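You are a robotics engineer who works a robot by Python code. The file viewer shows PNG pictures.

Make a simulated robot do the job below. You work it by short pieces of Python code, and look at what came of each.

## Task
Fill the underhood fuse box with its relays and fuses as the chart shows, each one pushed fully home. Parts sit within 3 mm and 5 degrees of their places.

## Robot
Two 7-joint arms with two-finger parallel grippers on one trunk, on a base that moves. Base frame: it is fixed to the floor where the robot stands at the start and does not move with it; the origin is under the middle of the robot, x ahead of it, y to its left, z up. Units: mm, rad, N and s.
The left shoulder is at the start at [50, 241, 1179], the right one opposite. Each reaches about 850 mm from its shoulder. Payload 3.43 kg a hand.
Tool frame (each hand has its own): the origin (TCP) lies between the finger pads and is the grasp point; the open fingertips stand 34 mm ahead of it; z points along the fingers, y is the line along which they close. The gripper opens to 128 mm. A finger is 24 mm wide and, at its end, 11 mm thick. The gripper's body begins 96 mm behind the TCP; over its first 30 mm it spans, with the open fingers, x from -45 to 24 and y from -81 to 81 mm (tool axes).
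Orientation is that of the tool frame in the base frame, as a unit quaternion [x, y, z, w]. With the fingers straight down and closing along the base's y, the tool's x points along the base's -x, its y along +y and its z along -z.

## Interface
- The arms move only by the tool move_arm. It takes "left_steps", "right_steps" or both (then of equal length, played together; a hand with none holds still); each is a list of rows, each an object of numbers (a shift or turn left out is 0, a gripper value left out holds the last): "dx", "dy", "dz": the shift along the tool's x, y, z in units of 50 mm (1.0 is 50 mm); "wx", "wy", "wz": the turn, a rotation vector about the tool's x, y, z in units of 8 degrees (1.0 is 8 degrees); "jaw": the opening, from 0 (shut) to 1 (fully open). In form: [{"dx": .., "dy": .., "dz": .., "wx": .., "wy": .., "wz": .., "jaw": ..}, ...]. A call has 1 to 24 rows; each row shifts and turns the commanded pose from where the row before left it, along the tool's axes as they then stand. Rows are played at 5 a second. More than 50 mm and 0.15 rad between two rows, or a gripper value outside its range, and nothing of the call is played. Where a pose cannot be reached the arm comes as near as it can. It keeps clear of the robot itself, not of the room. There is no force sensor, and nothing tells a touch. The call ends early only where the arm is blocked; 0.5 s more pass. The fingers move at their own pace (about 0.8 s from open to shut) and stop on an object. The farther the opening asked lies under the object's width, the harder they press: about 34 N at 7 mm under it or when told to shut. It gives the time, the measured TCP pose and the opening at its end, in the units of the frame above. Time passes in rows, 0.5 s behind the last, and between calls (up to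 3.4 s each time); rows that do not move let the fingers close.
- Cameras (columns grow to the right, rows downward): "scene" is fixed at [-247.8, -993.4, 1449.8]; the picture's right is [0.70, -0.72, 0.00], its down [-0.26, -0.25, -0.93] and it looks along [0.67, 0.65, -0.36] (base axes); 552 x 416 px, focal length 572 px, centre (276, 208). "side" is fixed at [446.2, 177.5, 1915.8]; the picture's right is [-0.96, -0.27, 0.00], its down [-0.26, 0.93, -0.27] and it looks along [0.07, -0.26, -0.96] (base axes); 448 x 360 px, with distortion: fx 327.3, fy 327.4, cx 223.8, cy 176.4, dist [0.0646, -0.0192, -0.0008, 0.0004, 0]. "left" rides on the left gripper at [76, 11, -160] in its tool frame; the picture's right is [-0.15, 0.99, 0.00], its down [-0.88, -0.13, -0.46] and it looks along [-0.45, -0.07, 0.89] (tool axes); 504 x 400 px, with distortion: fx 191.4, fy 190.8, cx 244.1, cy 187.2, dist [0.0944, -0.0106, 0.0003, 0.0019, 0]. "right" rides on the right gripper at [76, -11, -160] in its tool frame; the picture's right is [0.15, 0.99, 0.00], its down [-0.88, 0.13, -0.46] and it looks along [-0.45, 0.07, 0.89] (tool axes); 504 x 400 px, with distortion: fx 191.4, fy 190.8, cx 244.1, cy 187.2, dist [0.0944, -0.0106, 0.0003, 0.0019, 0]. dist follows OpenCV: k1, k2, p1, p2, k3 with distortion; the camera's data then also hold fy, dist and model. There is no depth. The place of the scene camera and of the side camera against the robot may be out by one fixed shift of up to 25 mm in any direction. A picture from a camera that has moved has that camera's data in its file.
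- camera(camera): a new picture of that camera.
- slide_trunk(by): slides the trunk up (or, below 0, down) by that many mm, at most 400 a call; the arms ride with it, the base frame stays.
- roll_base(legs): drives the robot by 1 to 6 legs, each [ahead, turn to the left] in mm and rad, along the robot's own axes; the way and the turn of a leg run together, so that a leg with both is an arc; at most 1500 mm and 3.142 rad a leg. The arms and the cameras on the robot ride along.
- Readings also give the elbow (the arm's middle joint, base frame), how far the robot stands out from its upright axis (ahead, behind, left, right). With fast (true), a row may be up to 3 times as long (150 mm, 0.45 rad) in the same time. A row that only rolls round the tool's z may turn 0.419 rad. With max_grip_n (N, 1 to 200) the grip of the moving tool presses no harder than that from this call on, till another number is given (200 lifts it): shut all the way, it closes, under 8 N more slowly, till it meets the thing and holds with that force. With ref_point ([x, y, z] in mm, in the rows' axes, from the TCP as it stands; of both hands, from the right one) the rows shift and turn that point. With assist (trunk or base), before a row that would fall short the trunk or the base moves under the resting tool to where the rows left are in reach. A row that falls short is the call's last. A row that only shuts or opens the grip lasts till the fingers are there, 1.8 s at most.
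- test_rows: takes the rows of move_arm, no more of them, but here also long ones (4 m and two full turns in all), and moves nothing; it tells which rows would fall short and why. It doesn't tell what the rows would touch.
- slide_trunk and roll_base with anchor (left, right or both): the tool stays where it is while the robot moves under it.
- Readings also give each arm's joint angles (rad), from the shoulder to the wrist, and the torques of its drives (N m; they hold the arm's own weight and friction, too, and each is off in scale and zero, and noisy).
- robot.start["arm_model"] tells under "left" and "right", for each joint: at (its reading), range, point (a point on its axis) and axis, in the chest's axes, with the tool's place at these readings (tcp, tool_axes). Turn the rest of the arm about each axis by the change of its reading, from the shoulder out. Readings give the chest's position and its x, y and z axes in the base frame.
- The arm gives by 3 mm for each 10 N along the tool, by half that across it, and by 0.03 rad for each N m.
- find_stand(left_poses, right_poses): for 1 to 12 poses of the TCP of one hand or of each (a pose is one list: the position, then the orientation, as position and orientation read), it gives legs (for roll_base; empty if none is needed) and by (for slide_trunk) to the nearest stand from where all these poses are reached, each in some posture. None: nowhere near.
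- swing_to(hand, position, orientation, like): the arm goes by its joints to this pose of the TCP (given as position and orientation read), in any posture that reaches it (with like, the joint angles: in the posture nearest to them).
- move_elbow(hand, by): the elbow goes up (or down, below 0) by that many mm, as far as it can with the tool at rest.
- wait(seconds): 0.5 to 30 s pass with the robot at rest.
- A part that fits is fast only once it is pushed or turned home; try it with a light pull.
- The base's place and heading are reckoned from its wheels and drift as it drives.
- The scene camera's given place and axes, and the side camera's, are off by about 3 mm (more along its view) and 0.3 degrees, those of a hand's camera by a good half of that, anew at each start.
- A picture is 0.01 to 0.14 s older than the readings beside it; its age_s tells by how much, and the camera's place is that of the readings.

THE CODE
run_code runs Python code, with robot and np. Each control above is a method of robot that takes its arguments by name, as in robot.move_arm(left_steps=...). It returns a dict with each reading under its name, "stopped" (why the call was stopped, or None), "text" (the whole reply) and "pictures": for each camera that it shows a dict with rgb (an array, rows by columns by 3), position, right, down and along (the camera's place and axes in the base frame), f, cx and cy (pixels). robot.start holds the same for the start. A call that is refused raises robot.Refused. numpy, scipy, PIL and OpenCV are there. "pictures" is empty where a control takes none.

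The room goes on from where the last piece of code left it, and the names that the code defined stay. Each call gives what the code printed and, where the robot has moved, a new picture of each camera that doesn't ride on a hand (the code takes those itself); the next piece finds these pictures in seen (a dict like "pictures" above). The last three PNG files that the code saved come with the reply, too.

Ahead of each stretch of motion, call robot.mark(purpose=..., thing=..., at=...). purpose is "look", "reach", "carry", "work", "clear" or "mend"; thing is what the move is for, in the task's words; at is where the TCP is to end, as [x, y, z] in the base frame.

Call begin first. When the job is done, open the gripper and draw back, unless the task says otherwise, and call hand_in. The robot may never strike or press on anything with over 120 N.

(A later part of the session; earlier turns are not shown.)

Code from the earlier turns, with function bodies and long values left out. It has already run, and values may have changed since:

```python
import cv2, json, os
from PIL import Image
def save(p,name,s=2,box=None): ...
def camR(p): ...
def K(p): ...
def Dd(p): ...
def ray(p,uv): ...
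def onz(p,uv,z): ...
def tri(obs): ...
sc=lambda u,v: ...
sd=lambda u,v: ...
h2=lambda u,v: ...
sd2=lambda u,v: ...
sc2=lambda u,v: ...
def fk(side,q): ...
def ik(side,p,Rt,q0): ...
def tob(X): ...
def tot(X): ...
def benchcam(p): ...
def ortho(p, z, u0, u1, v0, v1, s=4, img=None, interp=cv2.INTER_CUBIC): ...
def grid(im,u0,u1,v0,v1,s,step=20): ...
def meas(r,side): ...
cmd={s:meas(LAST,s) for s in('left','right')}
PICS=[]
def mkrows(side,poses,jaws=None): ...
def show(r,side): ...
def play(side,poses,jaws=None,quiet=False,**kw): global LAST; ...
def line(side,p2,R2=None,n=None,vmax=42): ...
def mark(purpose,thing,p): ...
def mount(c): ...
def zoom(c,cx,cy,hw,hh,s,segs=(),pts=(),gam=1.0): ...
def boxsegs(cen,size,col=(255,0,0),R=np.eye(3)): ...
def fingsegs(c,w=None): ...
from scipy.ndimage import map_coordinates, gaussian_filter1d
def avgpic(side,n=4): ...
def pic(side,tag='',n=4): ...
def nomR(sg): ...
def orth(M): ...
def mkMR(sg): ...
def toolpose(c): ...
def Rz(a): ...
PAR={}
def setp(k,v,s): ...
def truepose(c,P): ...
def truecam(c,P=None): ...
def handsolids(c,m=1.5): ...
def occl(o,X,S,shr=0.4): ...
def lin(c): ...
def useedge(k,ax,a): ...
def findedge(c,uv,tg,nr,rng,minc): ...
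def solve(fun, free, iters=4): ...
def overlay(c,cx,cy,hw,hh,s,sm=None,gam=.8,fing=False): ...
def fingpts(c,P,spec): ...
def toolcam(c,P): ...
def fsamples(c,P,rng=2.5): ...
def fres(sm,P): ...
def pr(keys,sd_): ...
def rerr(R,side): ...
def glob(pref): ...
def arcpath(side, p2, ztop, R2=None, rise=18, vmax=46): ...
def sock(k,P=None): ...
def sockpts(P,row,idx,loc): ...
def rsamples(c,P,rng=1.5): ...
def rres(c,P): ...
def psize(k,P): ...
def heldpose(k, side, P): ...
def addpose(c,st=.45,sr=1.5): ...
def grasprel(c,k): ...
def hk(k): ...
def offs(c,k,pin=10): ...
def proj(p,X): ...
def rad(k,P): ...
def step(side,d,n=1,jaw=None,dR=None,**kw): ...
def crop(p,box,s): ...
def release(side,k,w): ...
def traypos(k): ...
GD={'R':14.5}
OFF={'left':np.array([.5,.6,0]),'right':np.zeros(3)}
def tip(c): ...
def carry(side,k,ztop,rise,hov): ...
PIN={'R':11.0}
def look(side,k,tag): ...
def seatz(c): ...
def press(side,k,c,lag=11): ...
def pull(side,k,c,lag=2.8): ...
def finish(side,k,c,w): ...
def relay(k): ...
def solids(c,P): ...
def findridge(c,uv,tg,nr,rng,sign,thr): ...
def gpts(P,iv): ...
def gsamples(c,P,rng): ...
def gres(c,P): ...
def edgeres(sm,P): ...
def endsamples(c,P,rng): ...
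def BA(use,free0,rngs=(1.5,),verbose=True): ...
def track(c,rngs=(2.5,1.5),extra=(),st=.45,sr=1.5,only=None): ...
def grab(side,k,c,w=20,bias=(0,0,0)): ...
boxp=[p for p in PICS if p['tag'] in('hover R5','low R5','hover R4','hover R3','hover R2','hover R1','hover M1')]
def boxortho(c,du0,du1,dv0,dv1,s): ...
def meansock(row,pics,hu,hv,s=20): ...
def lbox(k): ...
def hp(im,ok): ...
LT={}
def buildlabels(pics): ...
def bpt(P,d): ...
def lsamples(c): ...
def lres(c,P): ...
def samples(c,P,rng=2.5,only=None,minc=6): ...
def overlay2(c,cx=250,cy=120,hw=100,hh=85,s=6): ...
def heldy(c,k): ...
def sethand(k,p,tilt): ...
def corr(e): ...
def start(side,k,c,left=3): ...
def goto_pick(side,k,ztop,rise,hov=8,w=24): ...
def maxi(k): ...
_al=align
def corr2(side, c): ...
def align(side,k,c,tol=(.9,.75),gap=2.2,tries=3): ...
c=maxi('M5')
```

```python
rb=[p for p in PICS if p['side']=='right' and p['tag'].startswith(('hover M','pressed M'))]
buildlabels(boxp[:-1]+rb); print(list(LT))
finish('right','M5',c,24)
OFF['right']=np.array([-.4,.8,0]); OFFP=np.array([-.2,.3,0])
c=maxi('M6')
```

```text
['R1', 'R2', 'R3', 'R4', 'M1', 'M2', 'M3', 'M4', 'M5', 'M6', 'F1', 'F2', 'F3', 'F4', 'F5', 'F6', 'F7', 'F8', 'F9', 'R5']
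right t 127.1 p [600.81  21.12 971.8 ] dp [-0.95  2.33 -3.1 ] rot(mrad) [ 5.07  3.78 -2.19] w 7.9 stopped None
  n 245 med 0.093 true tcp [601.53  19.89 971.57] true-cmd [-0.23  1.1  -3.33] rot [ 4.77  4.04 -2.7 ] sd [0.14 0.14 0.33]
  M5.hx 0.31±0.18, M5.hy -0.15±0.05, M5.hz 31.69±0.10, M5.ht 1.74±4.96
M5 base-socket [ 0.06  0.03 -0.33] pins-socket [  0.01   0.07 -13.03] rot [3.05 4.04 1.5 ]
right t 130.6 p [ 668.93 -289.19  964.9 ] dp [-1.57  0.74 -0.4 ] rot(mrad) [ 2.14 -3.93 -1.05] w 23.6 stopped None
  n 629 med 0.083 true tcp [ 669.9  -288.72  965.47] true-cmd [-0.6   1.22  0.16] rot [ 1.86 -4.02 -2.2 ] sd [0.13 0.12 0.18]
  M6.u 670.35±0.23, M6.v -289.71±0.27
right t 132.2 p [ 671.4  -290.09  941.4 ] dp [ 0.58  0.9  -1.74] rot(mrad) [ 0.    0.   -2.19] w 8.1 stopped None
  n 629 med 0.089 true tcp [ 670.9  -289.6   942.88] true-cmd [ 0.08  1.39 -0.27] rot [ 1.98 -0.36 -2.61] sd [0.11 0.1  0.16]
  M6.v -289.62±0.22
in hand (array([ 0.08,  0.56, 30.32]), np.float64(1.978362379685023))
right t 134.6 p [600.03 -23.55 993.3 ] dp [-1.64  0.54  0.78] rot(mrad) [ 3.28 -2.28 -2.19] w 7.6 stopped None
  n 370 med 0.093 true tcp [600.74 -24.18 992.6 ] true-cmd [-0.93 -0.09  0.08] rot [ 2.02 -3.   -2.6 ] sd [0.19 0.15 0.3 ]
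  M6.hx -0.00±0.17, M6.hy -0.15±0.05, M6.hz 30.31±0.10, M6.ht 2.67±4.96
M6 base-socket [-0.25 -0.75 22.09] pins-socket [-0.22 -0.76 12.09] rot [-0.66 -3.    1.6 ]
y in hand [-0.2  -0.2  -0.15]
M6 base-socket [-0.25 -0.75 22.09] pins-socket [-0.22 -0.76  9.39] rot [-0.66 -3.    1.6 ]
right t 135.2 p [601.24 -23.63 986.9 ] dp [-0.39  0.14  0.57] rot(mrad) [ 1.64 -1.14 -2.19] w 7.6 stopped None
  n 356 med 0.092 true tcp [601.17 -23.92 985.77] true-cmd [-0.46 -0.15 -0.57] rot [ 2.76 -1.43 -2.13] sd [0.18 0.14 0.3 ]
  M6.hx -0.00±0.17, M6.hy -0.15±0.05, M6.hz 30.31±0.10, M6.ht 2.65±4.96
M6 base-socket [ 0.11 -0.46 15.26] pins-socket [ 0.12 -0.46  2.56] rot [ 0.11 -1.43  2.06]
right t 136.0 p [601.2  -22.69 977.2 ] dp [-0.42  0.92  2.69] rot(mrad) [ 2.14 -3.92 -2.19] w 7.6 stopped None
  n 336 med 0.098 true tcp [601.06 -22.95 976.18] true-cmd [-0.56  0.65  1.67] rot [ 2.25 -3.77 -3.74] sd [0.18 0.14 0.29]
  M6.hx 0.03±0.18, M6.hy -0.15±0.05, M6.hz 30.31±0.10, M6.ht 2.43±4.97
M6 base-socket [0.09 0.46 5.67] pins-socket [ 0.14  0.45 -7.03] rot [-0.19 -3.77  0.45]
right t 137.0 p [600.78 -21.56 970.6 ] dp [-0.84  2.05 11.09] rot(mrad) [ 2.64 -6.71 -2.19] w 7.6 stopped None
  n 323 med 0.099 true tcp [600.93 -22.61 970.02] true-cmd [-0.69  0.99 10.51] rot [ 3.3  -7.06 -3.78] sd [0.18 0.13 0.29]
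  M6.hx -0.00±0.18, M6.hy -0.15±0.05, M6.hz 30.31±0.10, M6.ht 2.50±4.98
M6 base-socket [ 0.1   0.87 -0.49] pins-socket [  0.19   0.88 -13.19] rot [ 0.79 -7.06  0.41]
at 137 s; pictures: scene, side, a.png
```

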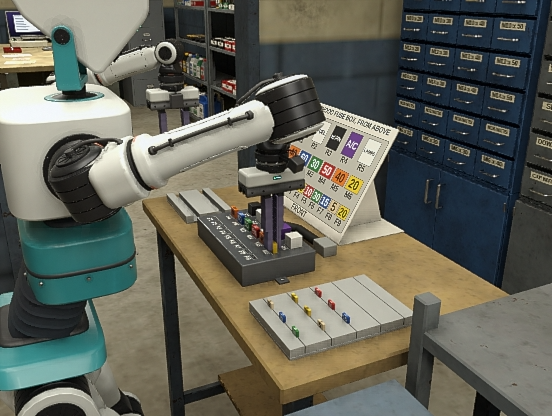

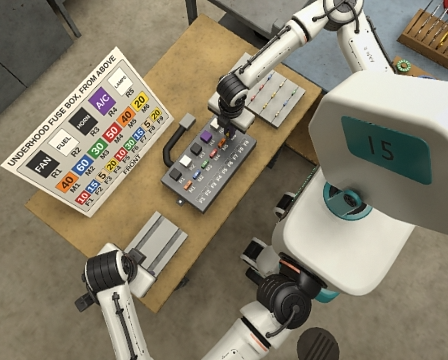

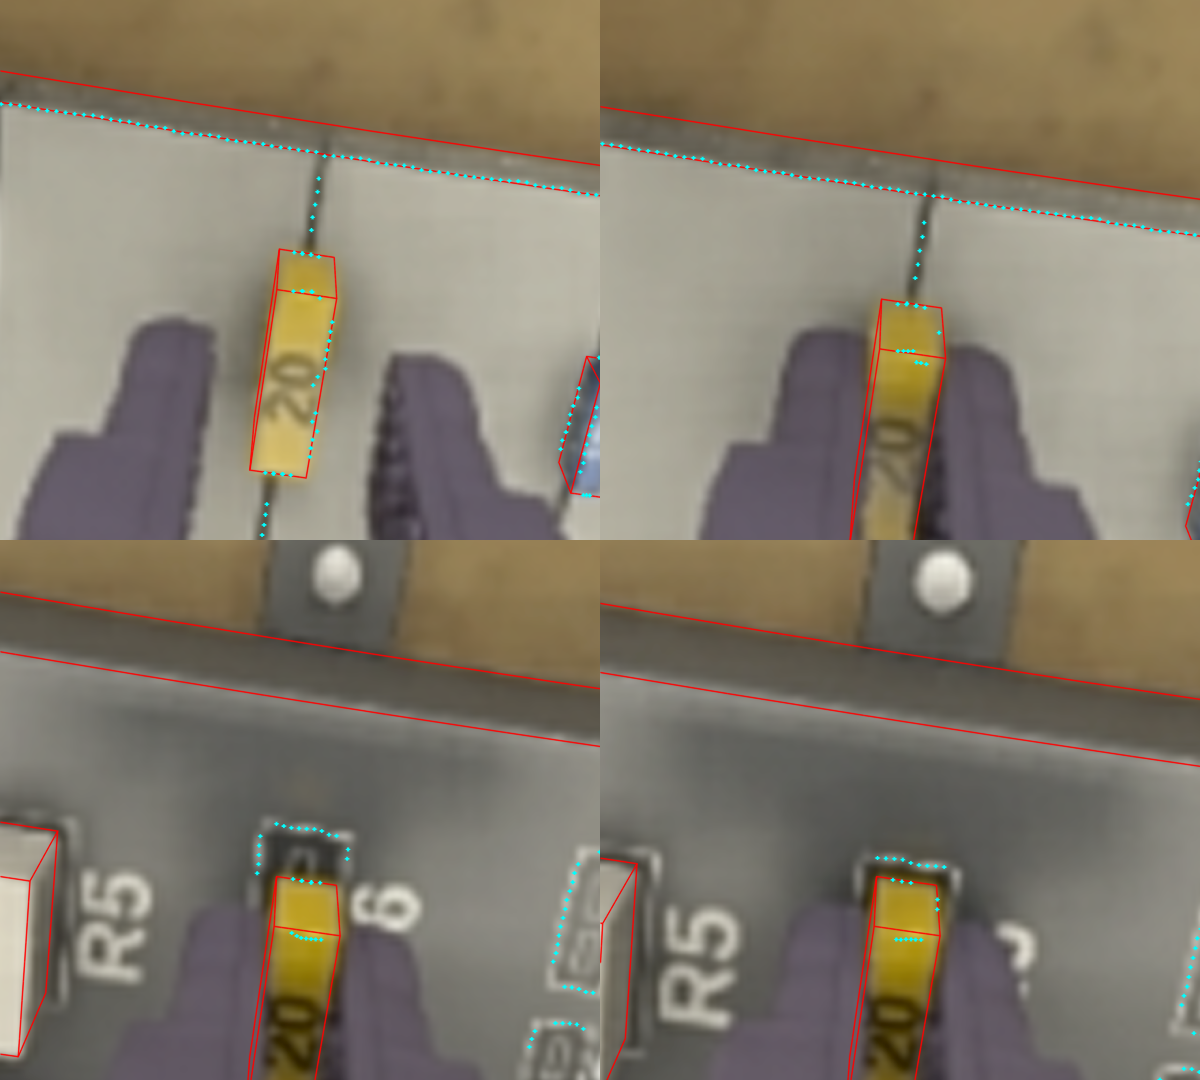

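```python
finish('right','M6',c,24)
GD['F']=8.7; OFFP=np.array([-.3,.5,0])
c=goto_pick('right','F1',998,20,hov=7,w=20); ims=[overlay2(c,245,150,30,27,10)]
print(tip(c)-traypos('F1'))
assert np.abs(tip(c)-traypos('F1'))[:2].max()<3
c=grab('right','F1',c,w=14)
ims.append(overlay2(c,245,155,30,27,10))
s_=avgpic('scene')
Image.fromarray(np.vstack([np.hstack(ims),np.hstack([zoom(c,245,155,30,27,10),crop(s_,(293,262,343,307),12)])])).save('a.png')
```

```text
right t 137.6 p [600.91 -21.62 970.7 ] dp [-0.71  1.99 -2.12] rot(mrad) [ 4.93 -3.42 -2.19] w 7.6 stopped None
  n 324 med 0.092 true tcp [601.05 -22.68 970.05] true-cmd [-0.57  0.93 -2.77] rot [ 4.24 -3.66 -3.49] sd [0.18 0.13 0.29]
  M6.hx -0.01±0.18, M6.hy -0.15±0.05, M6.hz 30.31±0.10, M6.ht 2.57±4.97
M6 base-socket [ 0.08  0.84 -0.46] pins-socket [  0.13   0.87 -13.16] rot [ 1.66 -3.66  0.7 ]
right t 140.3 p [ 620.05 -182.97  954.3 ] dp [-0.89  2.39 -0.82] rot(mrad) [ 2.78  0.5  -3.83] w 19.7 stopped None
  n 1160 med 0.077 true tcp [ 620.42 -184.59  955.39] true-cmd [-0.52  0.77  0.27] rot [ 1.21 -1.41 -3.45] sd [0.1  0.1  0.09]
  F1.u 620.66±0.26, F1.v -184.79±0.32
[-0.2   0.24  7.27]
right t 141.9 p [ 619.91 -183.45  939.3 ] dp [-1.23  2.15  0.15] rot(mrad) [ 0.    0.   -3.83] w 4.1 stopped None
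  n 1174 med 0.081 true tcp [ 620.26 -184.18  939.39] true-cmd [-0.88  1.42  0.24] rot [-0.4  -1.74 -3.4 ] sd [0.08 0.09 0.08]
  F1.v -184.81±0.26
in hand (array([ 0.61, -0.35, 31.42]), np.float64(-0.39566206353757877))
at 142 s; pictures: scene, side, a.png
```

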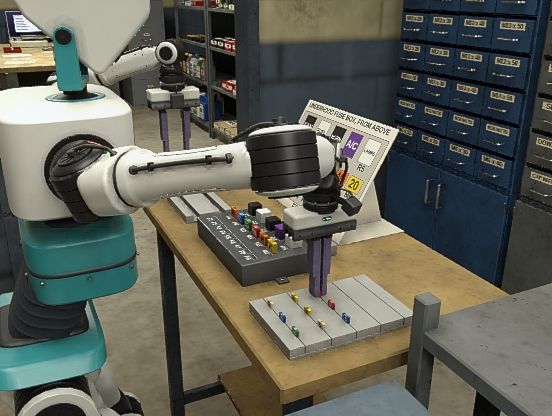

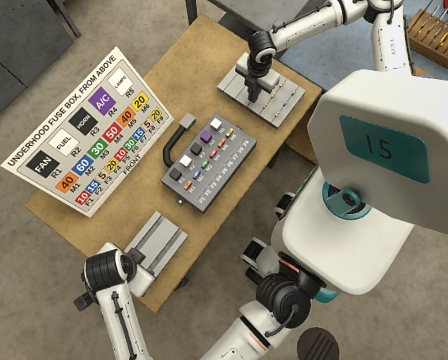

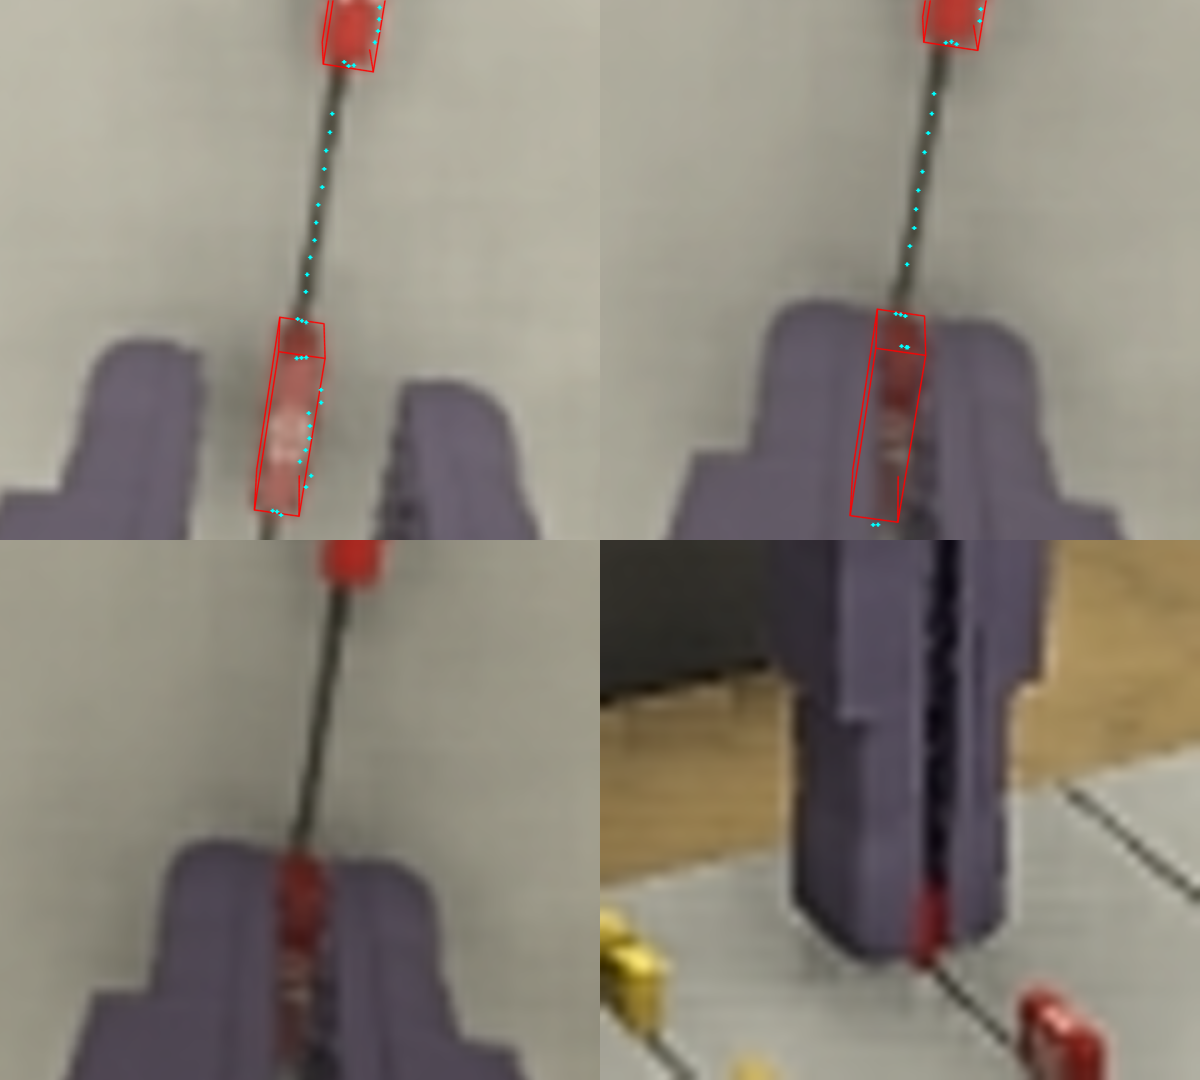

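```python
OFF['right']=np.array([-.1,-.2,0])
print(robot.test_rows(right_steps=mkrows('right',arcpath('right',sock('F1')+[0,0,54],1008,rise=18)))['text'])
c=carry('right','F1',1008,18,16)
s_=avgpic('scene')
Image.fromarray(overlay2(c,245,110,100,85,6)).save('a.png')
Image.fromarray(np.hstack([zoom(c,245,150,30,27,10),crop(s_,(190,185,240,230),12)])).save('b.png')
```

```text
every row is in reach
right t 144.9 p [556.51 202.24 980.4 ] dp [ 2.29  0.61 -2.63] rot(mrad) [ 0.    0.   -3.83] w 4.1 stopped None
  n 282 med 0.086 true tcp [555.11 201.63 981.72] true-cmd [ 0.88 -0.   -1.32] rot [-1.15  0.13 -5.1 ] sd [0.14 0.11 0.29]
  F1.hx 0.57±0.19, F1.hy -0.15±0.05, F1.hz 31.42±0.10, F1.ht -0.16±4.99
F1 base-socket [ 1.12  0.2  14.69] pins-socket [1.12 0.19 4.69] rot [-0.99  0.14 -0.9 ]
at 145 s; pictures: scene, side, a.png, b.png
```

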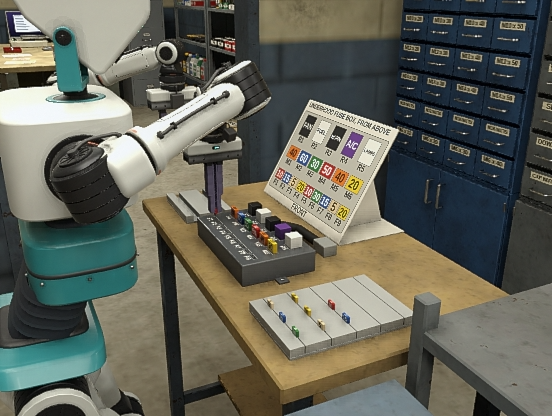

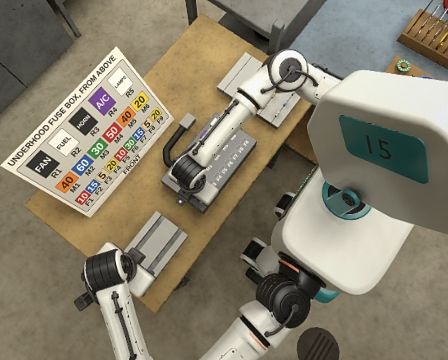

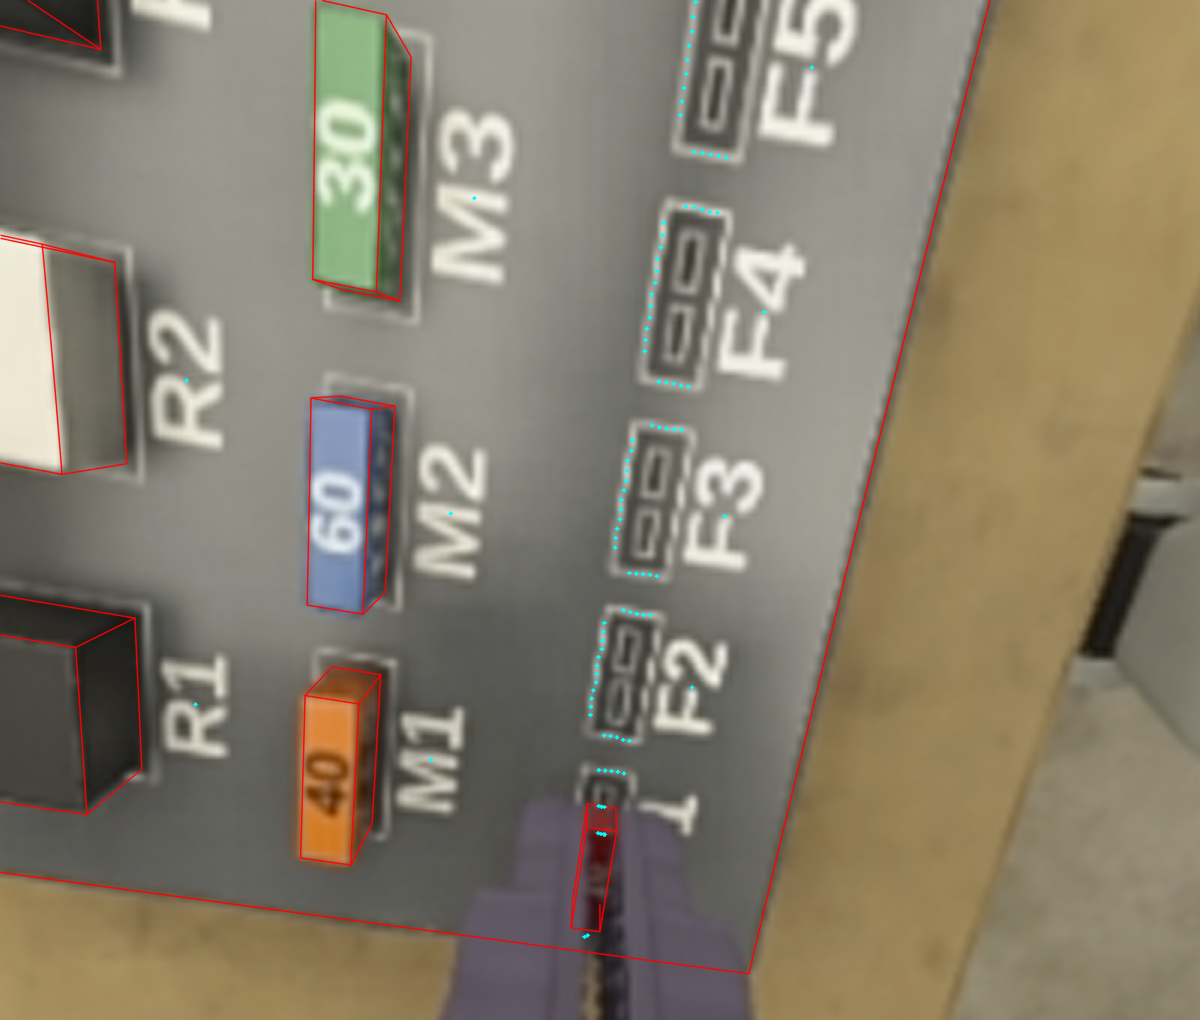

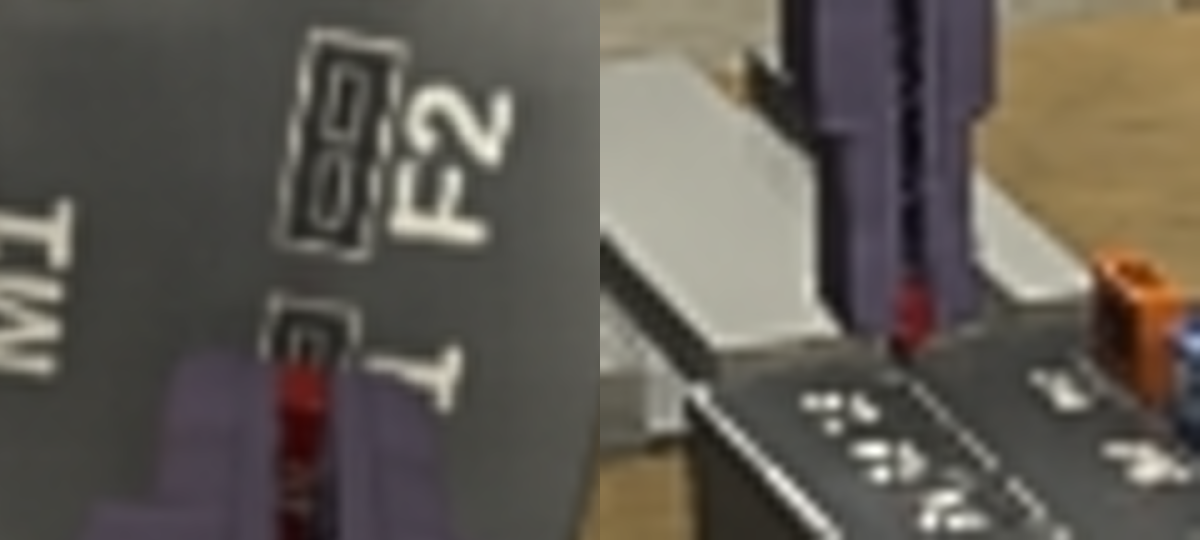

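```python
c,ok=align('right','F1',c,tol=(.8,.6))
assert ok
c=start('right','F1',c,1)
s_=avgpic('scene')
Image.fromarray(np.hstack([zoom(c,245,150,30,27,10),crop(s_,(190,185,240,230),12)])).save('b.png')
```

```text
F1 base-socket [ 1.12  0.2  14.69] pins-socket [1.12 0.19 8.19] rot [-0.99  0.14 -0.9 ]
right t 145.4 p [554.05 202.82 977.2 ] dp [ 0.46  1.28 -0.85] rot(mrad) [ 0.    0.   -2.19] w 4.1 stopped None
  n 280 med 0.054 true tcp [554.11 201.73 977.34] true-cmd [ 0.52  0.19 -0.71] rot [-0.8  -0.42 -3.74] sd [0.13 0.11 0.28]
  F1.hx 0.59±0.19, F1.hy -0.15±0.05, F1.hz 31.42±0.10, F1.ht -0.15±4.99
F1 base-socket [ 0.15  0.29 10.3 ] pins-socket [0.15 0.28 3.8 ] rot [-0.65 -0.42  0.46]
right t 146.3 p [553.28 201.46 971.  ] dp [-0.31 -0.07  2.97] rot(mrad) [ 2.14 -3.93 -3.83] w 4.1 stopped None
  n 277 med 0.082 true tcp [554.04 201.21 971.39] true-cmd [ 0.45 -0.33  3.36] rot [ 1.85 -3.58 -3.82] sd [0.12 0.1  0.28]
  F1.hx 0.59±0.19, F1.hy -0.15±0.05, F1.hz 31.42±0.10, F1.ht -0.13±4.99
F1 base-socket [ 0.2  -0.13  4.36] pins-socket [ 0.23 -0.12 -2.14] rot [ 1.97 -3.59  0.38]
at 146 s; pictures: scene, side, b.png
```

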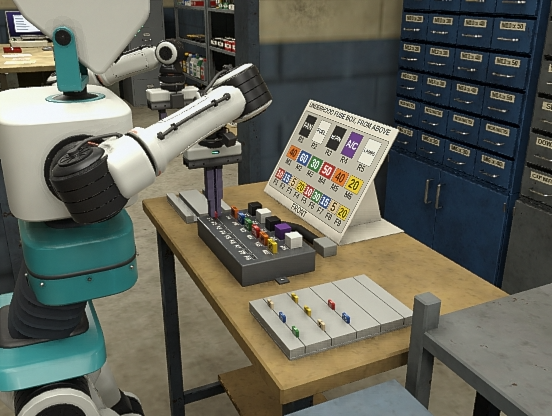

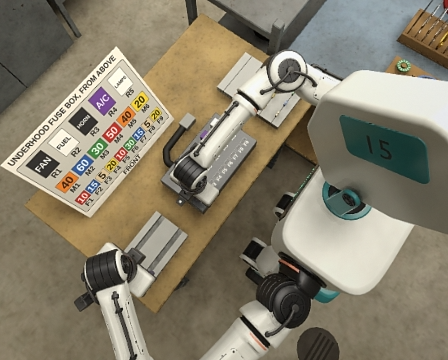

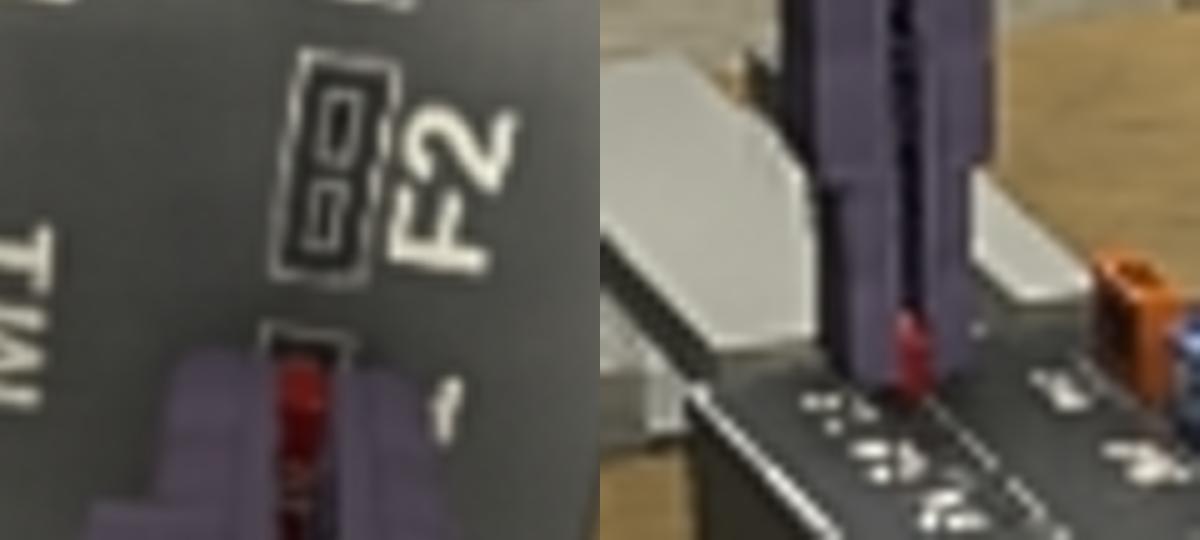

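```python
c=press('right','F1',c,8.5)
s_=avgpic('scene')
Image.fromarray(np.hstack([zoom(c,245,150,30,27,10),crop(s_,(190,185,240,230),12)])).save('b.png')
```

```text
right t 147.1 p [553.32 201.91 966.7 ] dp [-0.27  0.37  8.17] rot(mrad) [ 3.29 -2.28 -3.83] w 4.1 stopped None
  n 275 med 0.068 true tcp [554.13 201.08 967.4 ] true-cmd [ 0.54 -0.46  8.87] rot [ 3.46 -1.9  -4.61] sd [0.12 0.09 0.27]
  F1.hx 0.60±0.19, F1.hy -0.15±0.05, F1.hz 31.42±0.10, F1.ht -0.16±4.99
F1 base-socket [ 0.23 -0.2   0.36] pins-socket [ 0.24 -0.18 -6.14] rot [ 3.62 -1.91 -0.41]
at 147 s; pictures: scene, side, b.png
```

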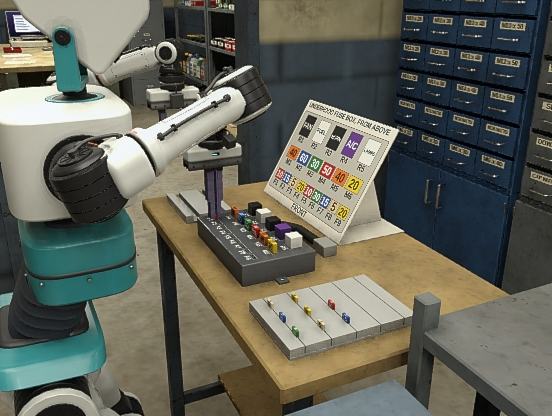

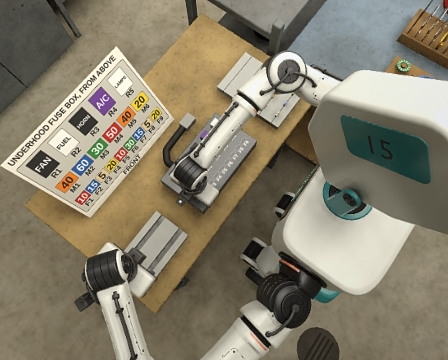

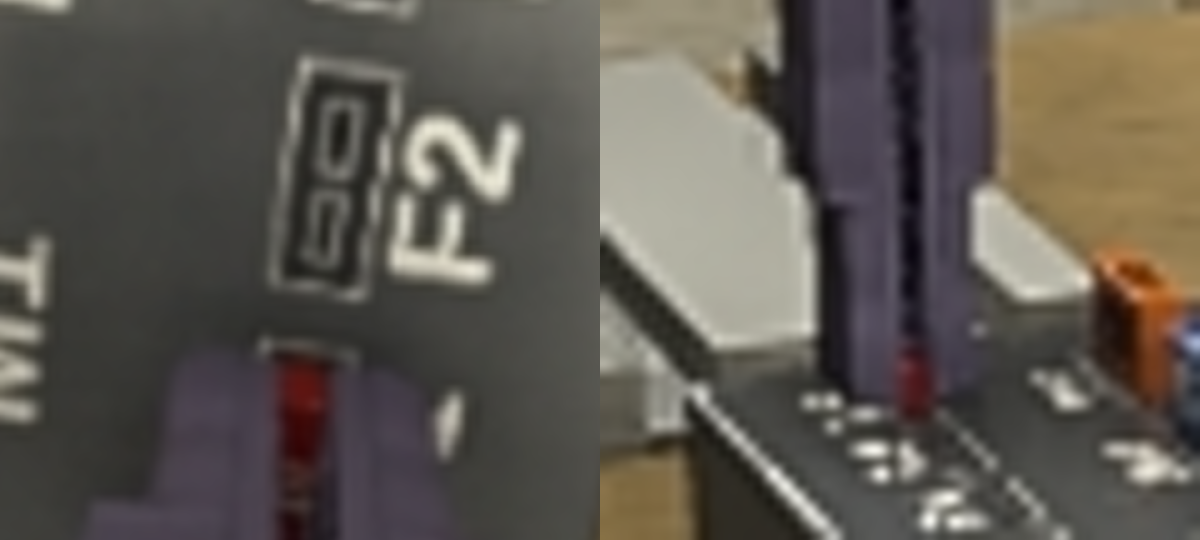

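```python
def slip(c1,c2,k):
    # shift of the fuse's top print between two pictures, as mm along the tool
    q=toolcam(c1,PAR); sz=psize(k,PAR); xs=np.arange(-6,6.01,.1)+PAR[k+'.hx']; z=PAR[k+'.hz']-sz[2]/2
    def prof(c,dz):
        o=0
        for y in(-.2,.4,1.):
            uv=proj(q,np.c_[xs,np.full(len(xs),y),np.full(len(xs),z+dz)]).astype(np.float32); o=o+cv2.remap(lin(c),uv[None,:,0],uv[None,:,1],cv2.INTER_CUBIC)[0].mean(1)
        o=o-gaussian_filter1d(o,25); return o/np.linalg.norm(o)
    a=prof(c1,0); ds=np.arange(-4,4.01,.1); cc=[a@prof(c2,d) for d in ds]
    return round(ds[np.argmax(cc)],1),round(float(max(cc)),2)
def bytag(t): return [p for p in PICS if p['tag']==t][-1]
for k in['M1','M2','M3','M4','M5','M6','F1']: print(k,'slip',slip(bytag('hover '+k),bytag('pressed '+k),k),slip(bytag('closed '+k),bytag('hover '+k),k))
step('right',[0,0,-2.5],1); c=look('right','F1','pressed more')
z0=c['b'][2]; c=pull('right','F1',c,2.3); print(slip(bytag('hover F1'),c,'F1'))
```

```text
M1 slip (np.float64(0.0), 1.0) (np.float64(-0.1), 0.97)
M2 slip (np.float64(0.0), 1.0) (np.float64(0.1), 0.97)
M3 slip (np.float64(0.0), 1.0) (np.float64(0.0), 0.97)
M4 slip (np.float64(0.0), 0.99) (np.float64(0.1), 0.98)
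M5 slip (np.float64(0.0), 1.0) (np.float64(-0.2), 0.91)
M6 slip (np.float64(0.0), 1.0) (np.float64(-0.2), 0.96)
F1 slip (np.float64(0.1), 0.99) (np.float64(0.1), 0.97)
right t 147.5 p [553.23 201.87 966.7 ] dp [-0.36  0.34 10.67] rot(mrad) [ 4.93 -3.43 -3.83] w 4.1 stopped None
  n 275 med 0.065 true tcp [554.09 201.03 967.42] true-cmd [ 0.5  -0.51 11.39] rot [ 4.71 -2.8  -4.73] sd [0.12 0.09 0.27]
  F1.hx 0.60±0.19, F1.hy -0.15±0.05, F1.hz 31.42±0.10, F1.ht -0.15±4.99
F1 base-socket [ 0.23 -0.21  0.38] pins-socket [ 0.24 -0.17 -6.12] rot [ 4.85 -2.81 -0.53]
right t 148.2 p [553.38 202.04 966.8 ] dp [-0.21  0.5  -2.92] rot(mrad) [ 1.14  1.64 -3.83] w 4.1 stopped None
  n 275 med 0.07 true tcp [554.26 201.24 967.38] true-cmd [ 0.67 -0.29 -2.33] rot [-0.23  0.33 -4.03] sd [0.12 0.09 0.27]
  F1.hx 0.60±0.19, F1.hy -0.15±0.05, F1.hz 31.42±0.10, F1.ht -0.15±4.99
F1 base-socket [ 0.27 -0.18  0.35] pins-socket [ 0.27 -0.18 -6.15] rot [-0.07  0.33  0.17]
(np.float64(0.1), 1.0)
at 148 s; pictures: scene, side
```

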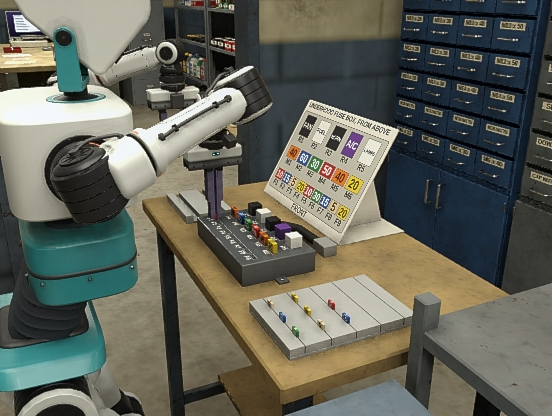

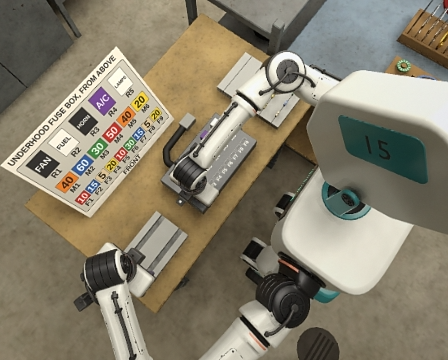

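```python
def small(k):
    c=goto_pick('right',k,998,18,hov=7,w=20); ims=[overlay2(c,245,150,30,27,10)]
    assert np.abs(tip(c)-traypos(k))[:2].max()<3
    c=grab('right',k,c,w=14); assert 3.2<c['w']<5.3; c0=c
    assert PAR[k+'.hz']>29.5
    ims.append(overlay2(c,245,155,30,27,10))
    c=carry('right',k,1006,18,15); ims.append(overlay2(c,245,145,30,27,10)); c1=c; print('slip',slip(c0,c1,k))
    Image.fromarray(np.hstack(ims)).save('a.png')
    c,ok=align('right',k,c,tol=(.8,.6)); assert ok
    c=start('right',k,c,1); assert c['b'][2]<5.5
    c=press('right',k,c,9.5); ims.append(overlay2(c,245,145,30,27,10)); print('slip',slip(c1,c,k))
    Image.fromarray(np.vstack([np.hstack(ims[:2]),np.hstack(ims[2:])])).save('a.png')
    return c
def finishF(k,c):
    assert c['b'][2]<1.2
    z0=c['b'][2]; c=pull('right',k,c,2.4); assert c['b'][2]-z0<0.6,'rose'
    release('right',k,20); return c
release('right','F1',20)
OFF['right']=np.array([.3,-.2,0]); OFFP=np.array([-.4,.8,0])
c=small('F2')
```

```text
right t 152.4 p [ 623.   -286.75  954.9 ] dp [ 2.28 -1.57 -0.22] rot(mrad) [-0.5   2.78 -3.83] w 20.0 stopped None
  n 602 med 0.069 true tcp [ 622.43 -285.18  955.09] true-cmd [ 1.71 -0.01 -0.03] rot [ 1.09  1.47 -3.46] sd [0.13 0.1  0.13]
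  F2.u 620.38±0.26, F2.v -284.46±0.34
right t 154.0 p [ 619.74 -284.01  939.7 ] dp [1.03 0.49 0.25] rot(mrad) [ 1.14  1.64 -4.97] w 4.0 stopped None
  n 605 med 0.071 true tcp [ 619.86 -284.3   939.53] true-cmd [1.15 0.2  0.09] rot [ 0.27 -0.25 -3.58] sd [0.12 0.08 0.11]
  F2.v -284.34±0.25
in hand (array([ 0.05, -0.5 , 31.57]), np.float64(0.2691423639263359))
right t 157.3 p [553.9 173.1 982.5] dp [0.2  1.09 0.32] rot(mrad) [-0.5   2.78 -2.19] w 4.0 stopped None
  n 302 med 0.055 true tcp [554.73 172.41 982.71] true-cmd [1.03 0.4  0.53] rot [-1.25  3.59 -3.39] sd [0.13 0.11 0.27]
  F2.hx -0.01±0.18, F2.hy -0.15±0.05, F2.hz 31.56±0.10, F2.ht 0.43±4.99
F2 base-socket [ 0.74  0.61 15.54] pins-socket [0.71 0.6  5.54] rot [-1.67  3.59  0.8 ]
slip (np.float64(0.1), 0.92)
F2 base-socket [ 0.74  0.61 15.54] pins-socket [0.72 0.6  9.04] rot [-1.67  3.59  0.8 ]
right t 157.9 p [553.52 174.13 976.4 ] dp [0.17 2.42 0.06] rot(mrad) [ 0.    0.   -2.19] w 4.0 stopped None
  n 300 med 0.062 true tcp [554.62 172.59 977.02] true-cmd [1.27 0.88 0.68] rot [-1.12  0.66 -3.46] sd [0.13 0.1  0.27]
  F2.hx 0.01±0.19, F2.hy -0.15±0.05, F2.hz 31.57±0.10, F2.ht 0.50±4.99
F2 base-socket [0.74 0.78 9.84] pins-socket [0.74 0.77 3.34] rot [-1.62  0.66  0.74]
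right t 158.4 p [553.91 172.79 975.5 ] dp [1.01 1.54 0.3 ] rot(mrad) [ 0.    0.   -3.83] w 4.0 stopped None
  n 294 med 0.045 true tcp [554.09 171.66 975.99] true-cmd [1.19 0.41 0.8 ] rot [-0.78  0.26 -4.04] sd [0.13 0.1  0.27]
  F2.hx 0.01±0.19, F2.hy -0.15±0.05, F2.hz 31.57±0.10, F2.ht 0.48±4.99
F2 base-socket [ 0.23 -0.14  8.82] pins-socket [ 0.23 -0.14  2.32] rot [-1.25  0.27  0.16]
right t 159.3 p [553.66 171.73 971.6 ] dp [0.76 0.49 3.43] rot(mrad) [ 2.78  0.5  -6.62] w 4.0 stopped None
  n 296 med 0.064 true tcp [554.01 171.43 971.97] true-cmd [1.11 0.18 3.79] rot [ 1.36 -0.7  -5.55] sd [0.12 0.1  0.26]
  F2.hx 0.03±0.19, F2.hy -0.15±0.05, F2.hz 31.57±0.10, F2.ht 0.50±4.99
F2 base-socket [ 0.18 -0.31  4.79] pins-socket [ 0.19 -0.31 -1.71] rot [ 0.86 -0.7  -1.35]
right t 160.1 p [554.44 172.24 965.6 ] dp [1.53 0.99 7.92] rot(mrad) [ 3.28 -2.28 -6.62] w 4.0 stopped None
  n 297 med 0.108 true tcp [553.98 171.66 966.78] true-cmd [1.08 0.42 9.1 ] rot [ 3.11 -3.29 -6.62] sd [0.12 0.09 0.26]
  F2.hx 0.03±0.19, F2.hy -0.15±0.05, F2.hz 31.57±0.10, F2.ht 0.52±4.99
F2 base-socket [ 0.26 -0.01 -0.4 ] pins-socket [ 0.28  0.01 -6.9 ] rot [ 2.58 -3.29 -2.42]
slip (np.float64(0.0), 1.0)
at 160 s; pictures: scene, side, a.png
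```

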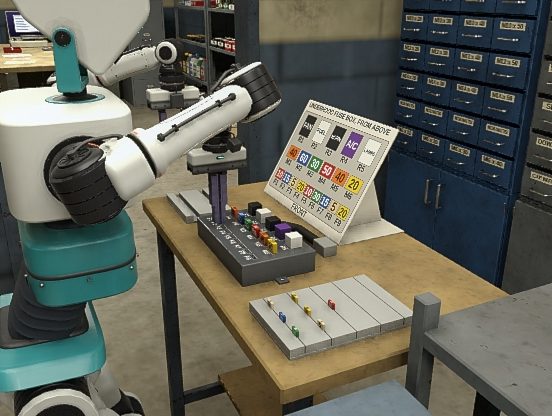

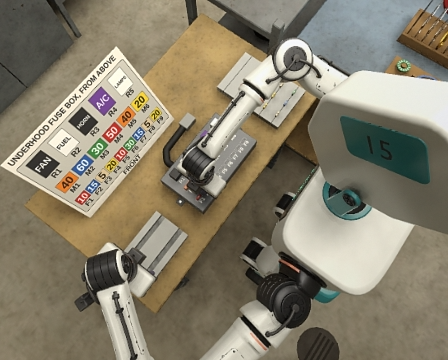

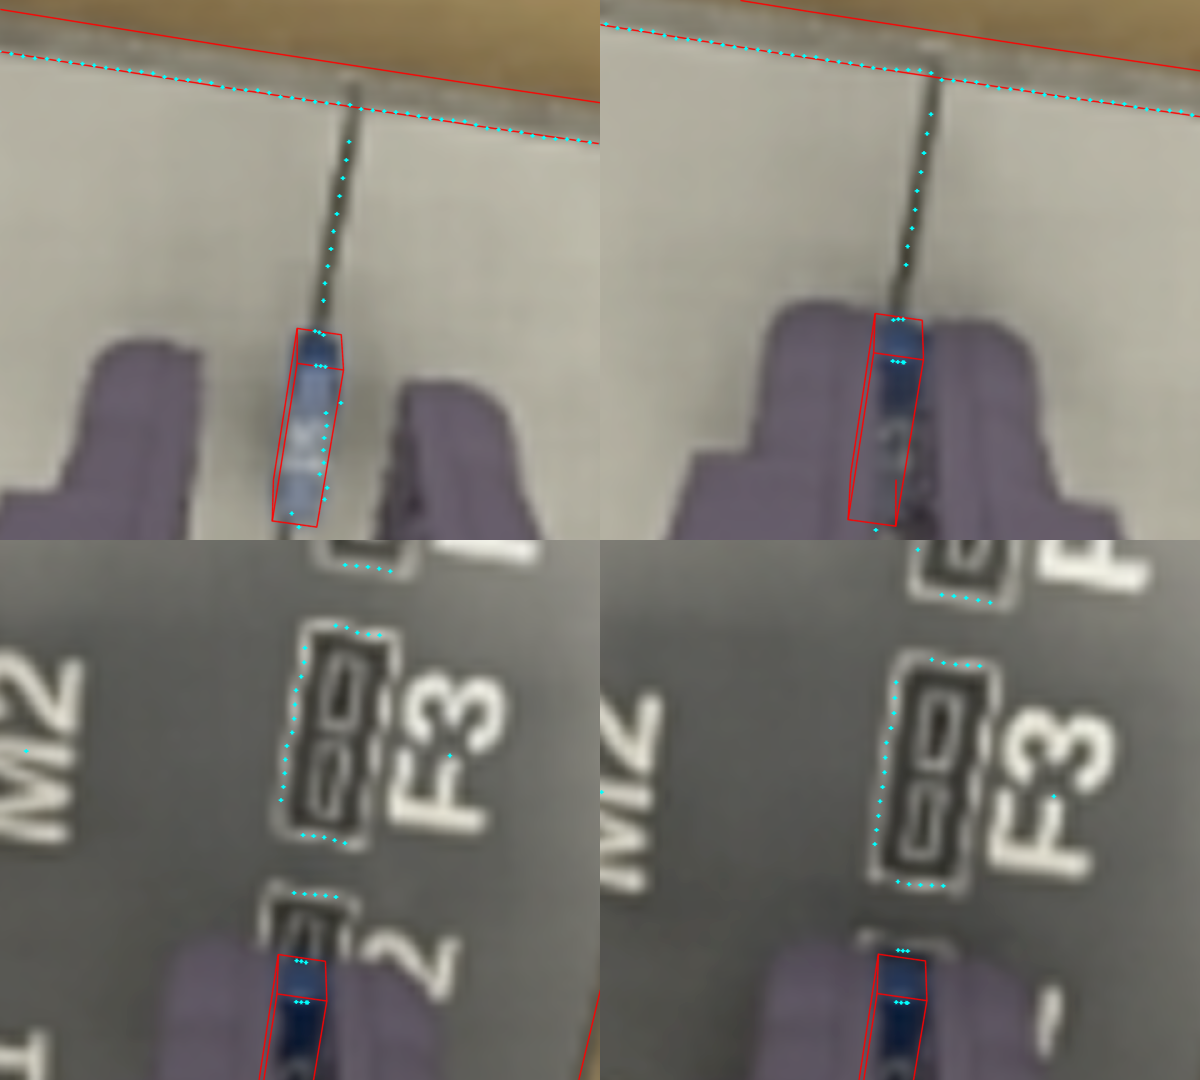

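```python
def sethand(k,p,tilt):
    setp(k+'.hx',p[0],.2); setp(k+'.hy',0.03,.05); setp(k+'.hz',p[2],.1); setp(k+'.ht',tilt,5)
finishF('F2',c)
OFF['right']=np.array([.7,.3,0]); OFFP=np.array([.4,.4,0])
c=small('F3')
```

```text
right t 160.7 p [554.62 172.31 965.6 ] dp [ 1.72  1.06 -3.58] rot(mrad) [ 3.93  2.14 -3.83] w 4.0 stopped None
  n 297 med 0.057 true tcp [554.2  171.69 967.03] true-cmd [ 1.3   0.44 -2.15] rot [ 2.3   2.47 -4.78] sd [0.12 0.09 0.25]
  F2.hx 0.03±0.19, F2.hy -0.15±0.05, F2.hz 31.57±0.10, F2.ht 0.51±4.99
F2 base-socket [ 0.26 -0.02 -0.15] pins-socket [ 0.24 -0.01 -6.65] rot [ 1.79  2.47 -0.58]
right t 164.7 p [ 571.94 -284.29  954.  ] dp [ 1.87  0.51 -1.12] rot(mrad) [ 2.28  3.29 -3.83] w 19.9 stopped None
  n 596 med 0.068 true tcp [ 571.98 -284.51  954.27] true-cmd [ 1.91  0.29 -0.85] rot [ 2.25  2.08 -3.93] sd [0.12 0.11 0.17]
  F3.u 570.61±0.25, F3.v -284.34±0.32
right t 166.2 p [ 570.75 -281.64  939.6 ] dp [ 1.97  3.07 -0.67] rot(mrad) [ 1.14  1.64 -3.83] w 3.9 stopped None
  n 593 med 0.067 true tcp [ 570.27 -282.76  940.48] true-cmd [1.5  1.95 0.21] rot [ 1.87  0.75 -4.2 ] sd [0.11 0.09 0.15]
  F3.v -284.24±0.26
in hand (array([ 1.54, -0.37, 32.51]), np.float64(1.8686053950849644))
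right t 169.5 p [553.21 145.11 982.4 ] dp [ 0.03  1.17 -0.72] rot(mrad) [ 2.28  3.29 -3.83] w 3.9 stopped None
  n 323 med 0.046 true tcp [553.93 144.21 983.43] true-cmd [0.75 0.28 0.31] rot [ 2.24  3.64 -5.37] sd [0.13 0.11 0.25]
  F3.hx 1.50±0.18, F3.hy 0.03±0.05, F3.hz 32.51±0.10, F3.ht 2.02±4.99
F3 base-socket [-0.13  0.1  15.31] pins-socket [-0.17  0.1   5.31] rot [ 0.23  3.65 -1.17]
slip (np.float64(-0.1), 0.93)
F3 base-socket [-0.13  0.1  15.31] pins-socket [-0.16  0.1   8.81] rot [ 0.23  3.65 -1.17]
right t 170.1 p [554.64 144.14 977.8 ] dp [1.28 0.32 0.29] rot(mrad) [ 3.93  2.14 -3.83] w 3.9 stopped None
  n 322 med 0.068 true tcp [553.69 143.66 977.69] true-cmd [ 0.33 -0.17  0.17] rot [ 2.23  2.68 -4.68] sd [0.12 0.1  0.25]
  F3.hx 1.54±0.19, F3.hy 0.03±0.05, F3.hz 32.51±0.10, F3.ht 2.01±5.00
F3 base-socket [-0.33 -0.51  9.56] pins-socket [-0.35 -0.51  3.06] rot [ 0.23  2.69 -0.47]
right t 171.1 p [554.12 145.55 972.  ] dp [0.63 1.54 2.87] rot(mrad) [ 3.93  2.14 -3.83] w 3.9 stopped None
  n 298 med 0.067 true tcp [554.08 144.1  972.91] true-cmd [0.59 0.08 3.79] rot [ 1.81  2.16 -4.67] sd [0.12 0.1  0.26]
  F3.hx 1.53±0.19, F3.hy 0.03±0.05, F3.hz 32.51±0.10, F3.ht 2.08±5.00
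F3 base-socket [ 0.08 -0.07  4.79] pins-socket [ 0.06 -0.08 -1.71] rot [-0.26  2.16 -0.47]
right t 172.1 p [553.66 145.91 967.5 ] dp [0.18 1.9  8.88] rot(mrad) [ 5.57  1.   -3.83] w 3.9 stopped None
  n 296 med 0.071 true tcp [553.95 143.97 968.42] true-cmd [ 0.47 -0.04  9.79] rot [ 5.26 -0.7  -5.48] sd [0.11 0.1  0.25]
  F3.hx 1.55±0.19, F3.hy 0.03±0.05, F3.hz 32.51±0.10, F3.ht 2.04±5.00
F3 base-socket [ 0.06 -0.09  0.29] pins-socket [ 0.07 -0.07 -6.21] rot [ 3.22 -0.7  -1.28]
slip (np.float64(-0.1), 1.0)
at 172 s; pictures: scene, side, a.png
```

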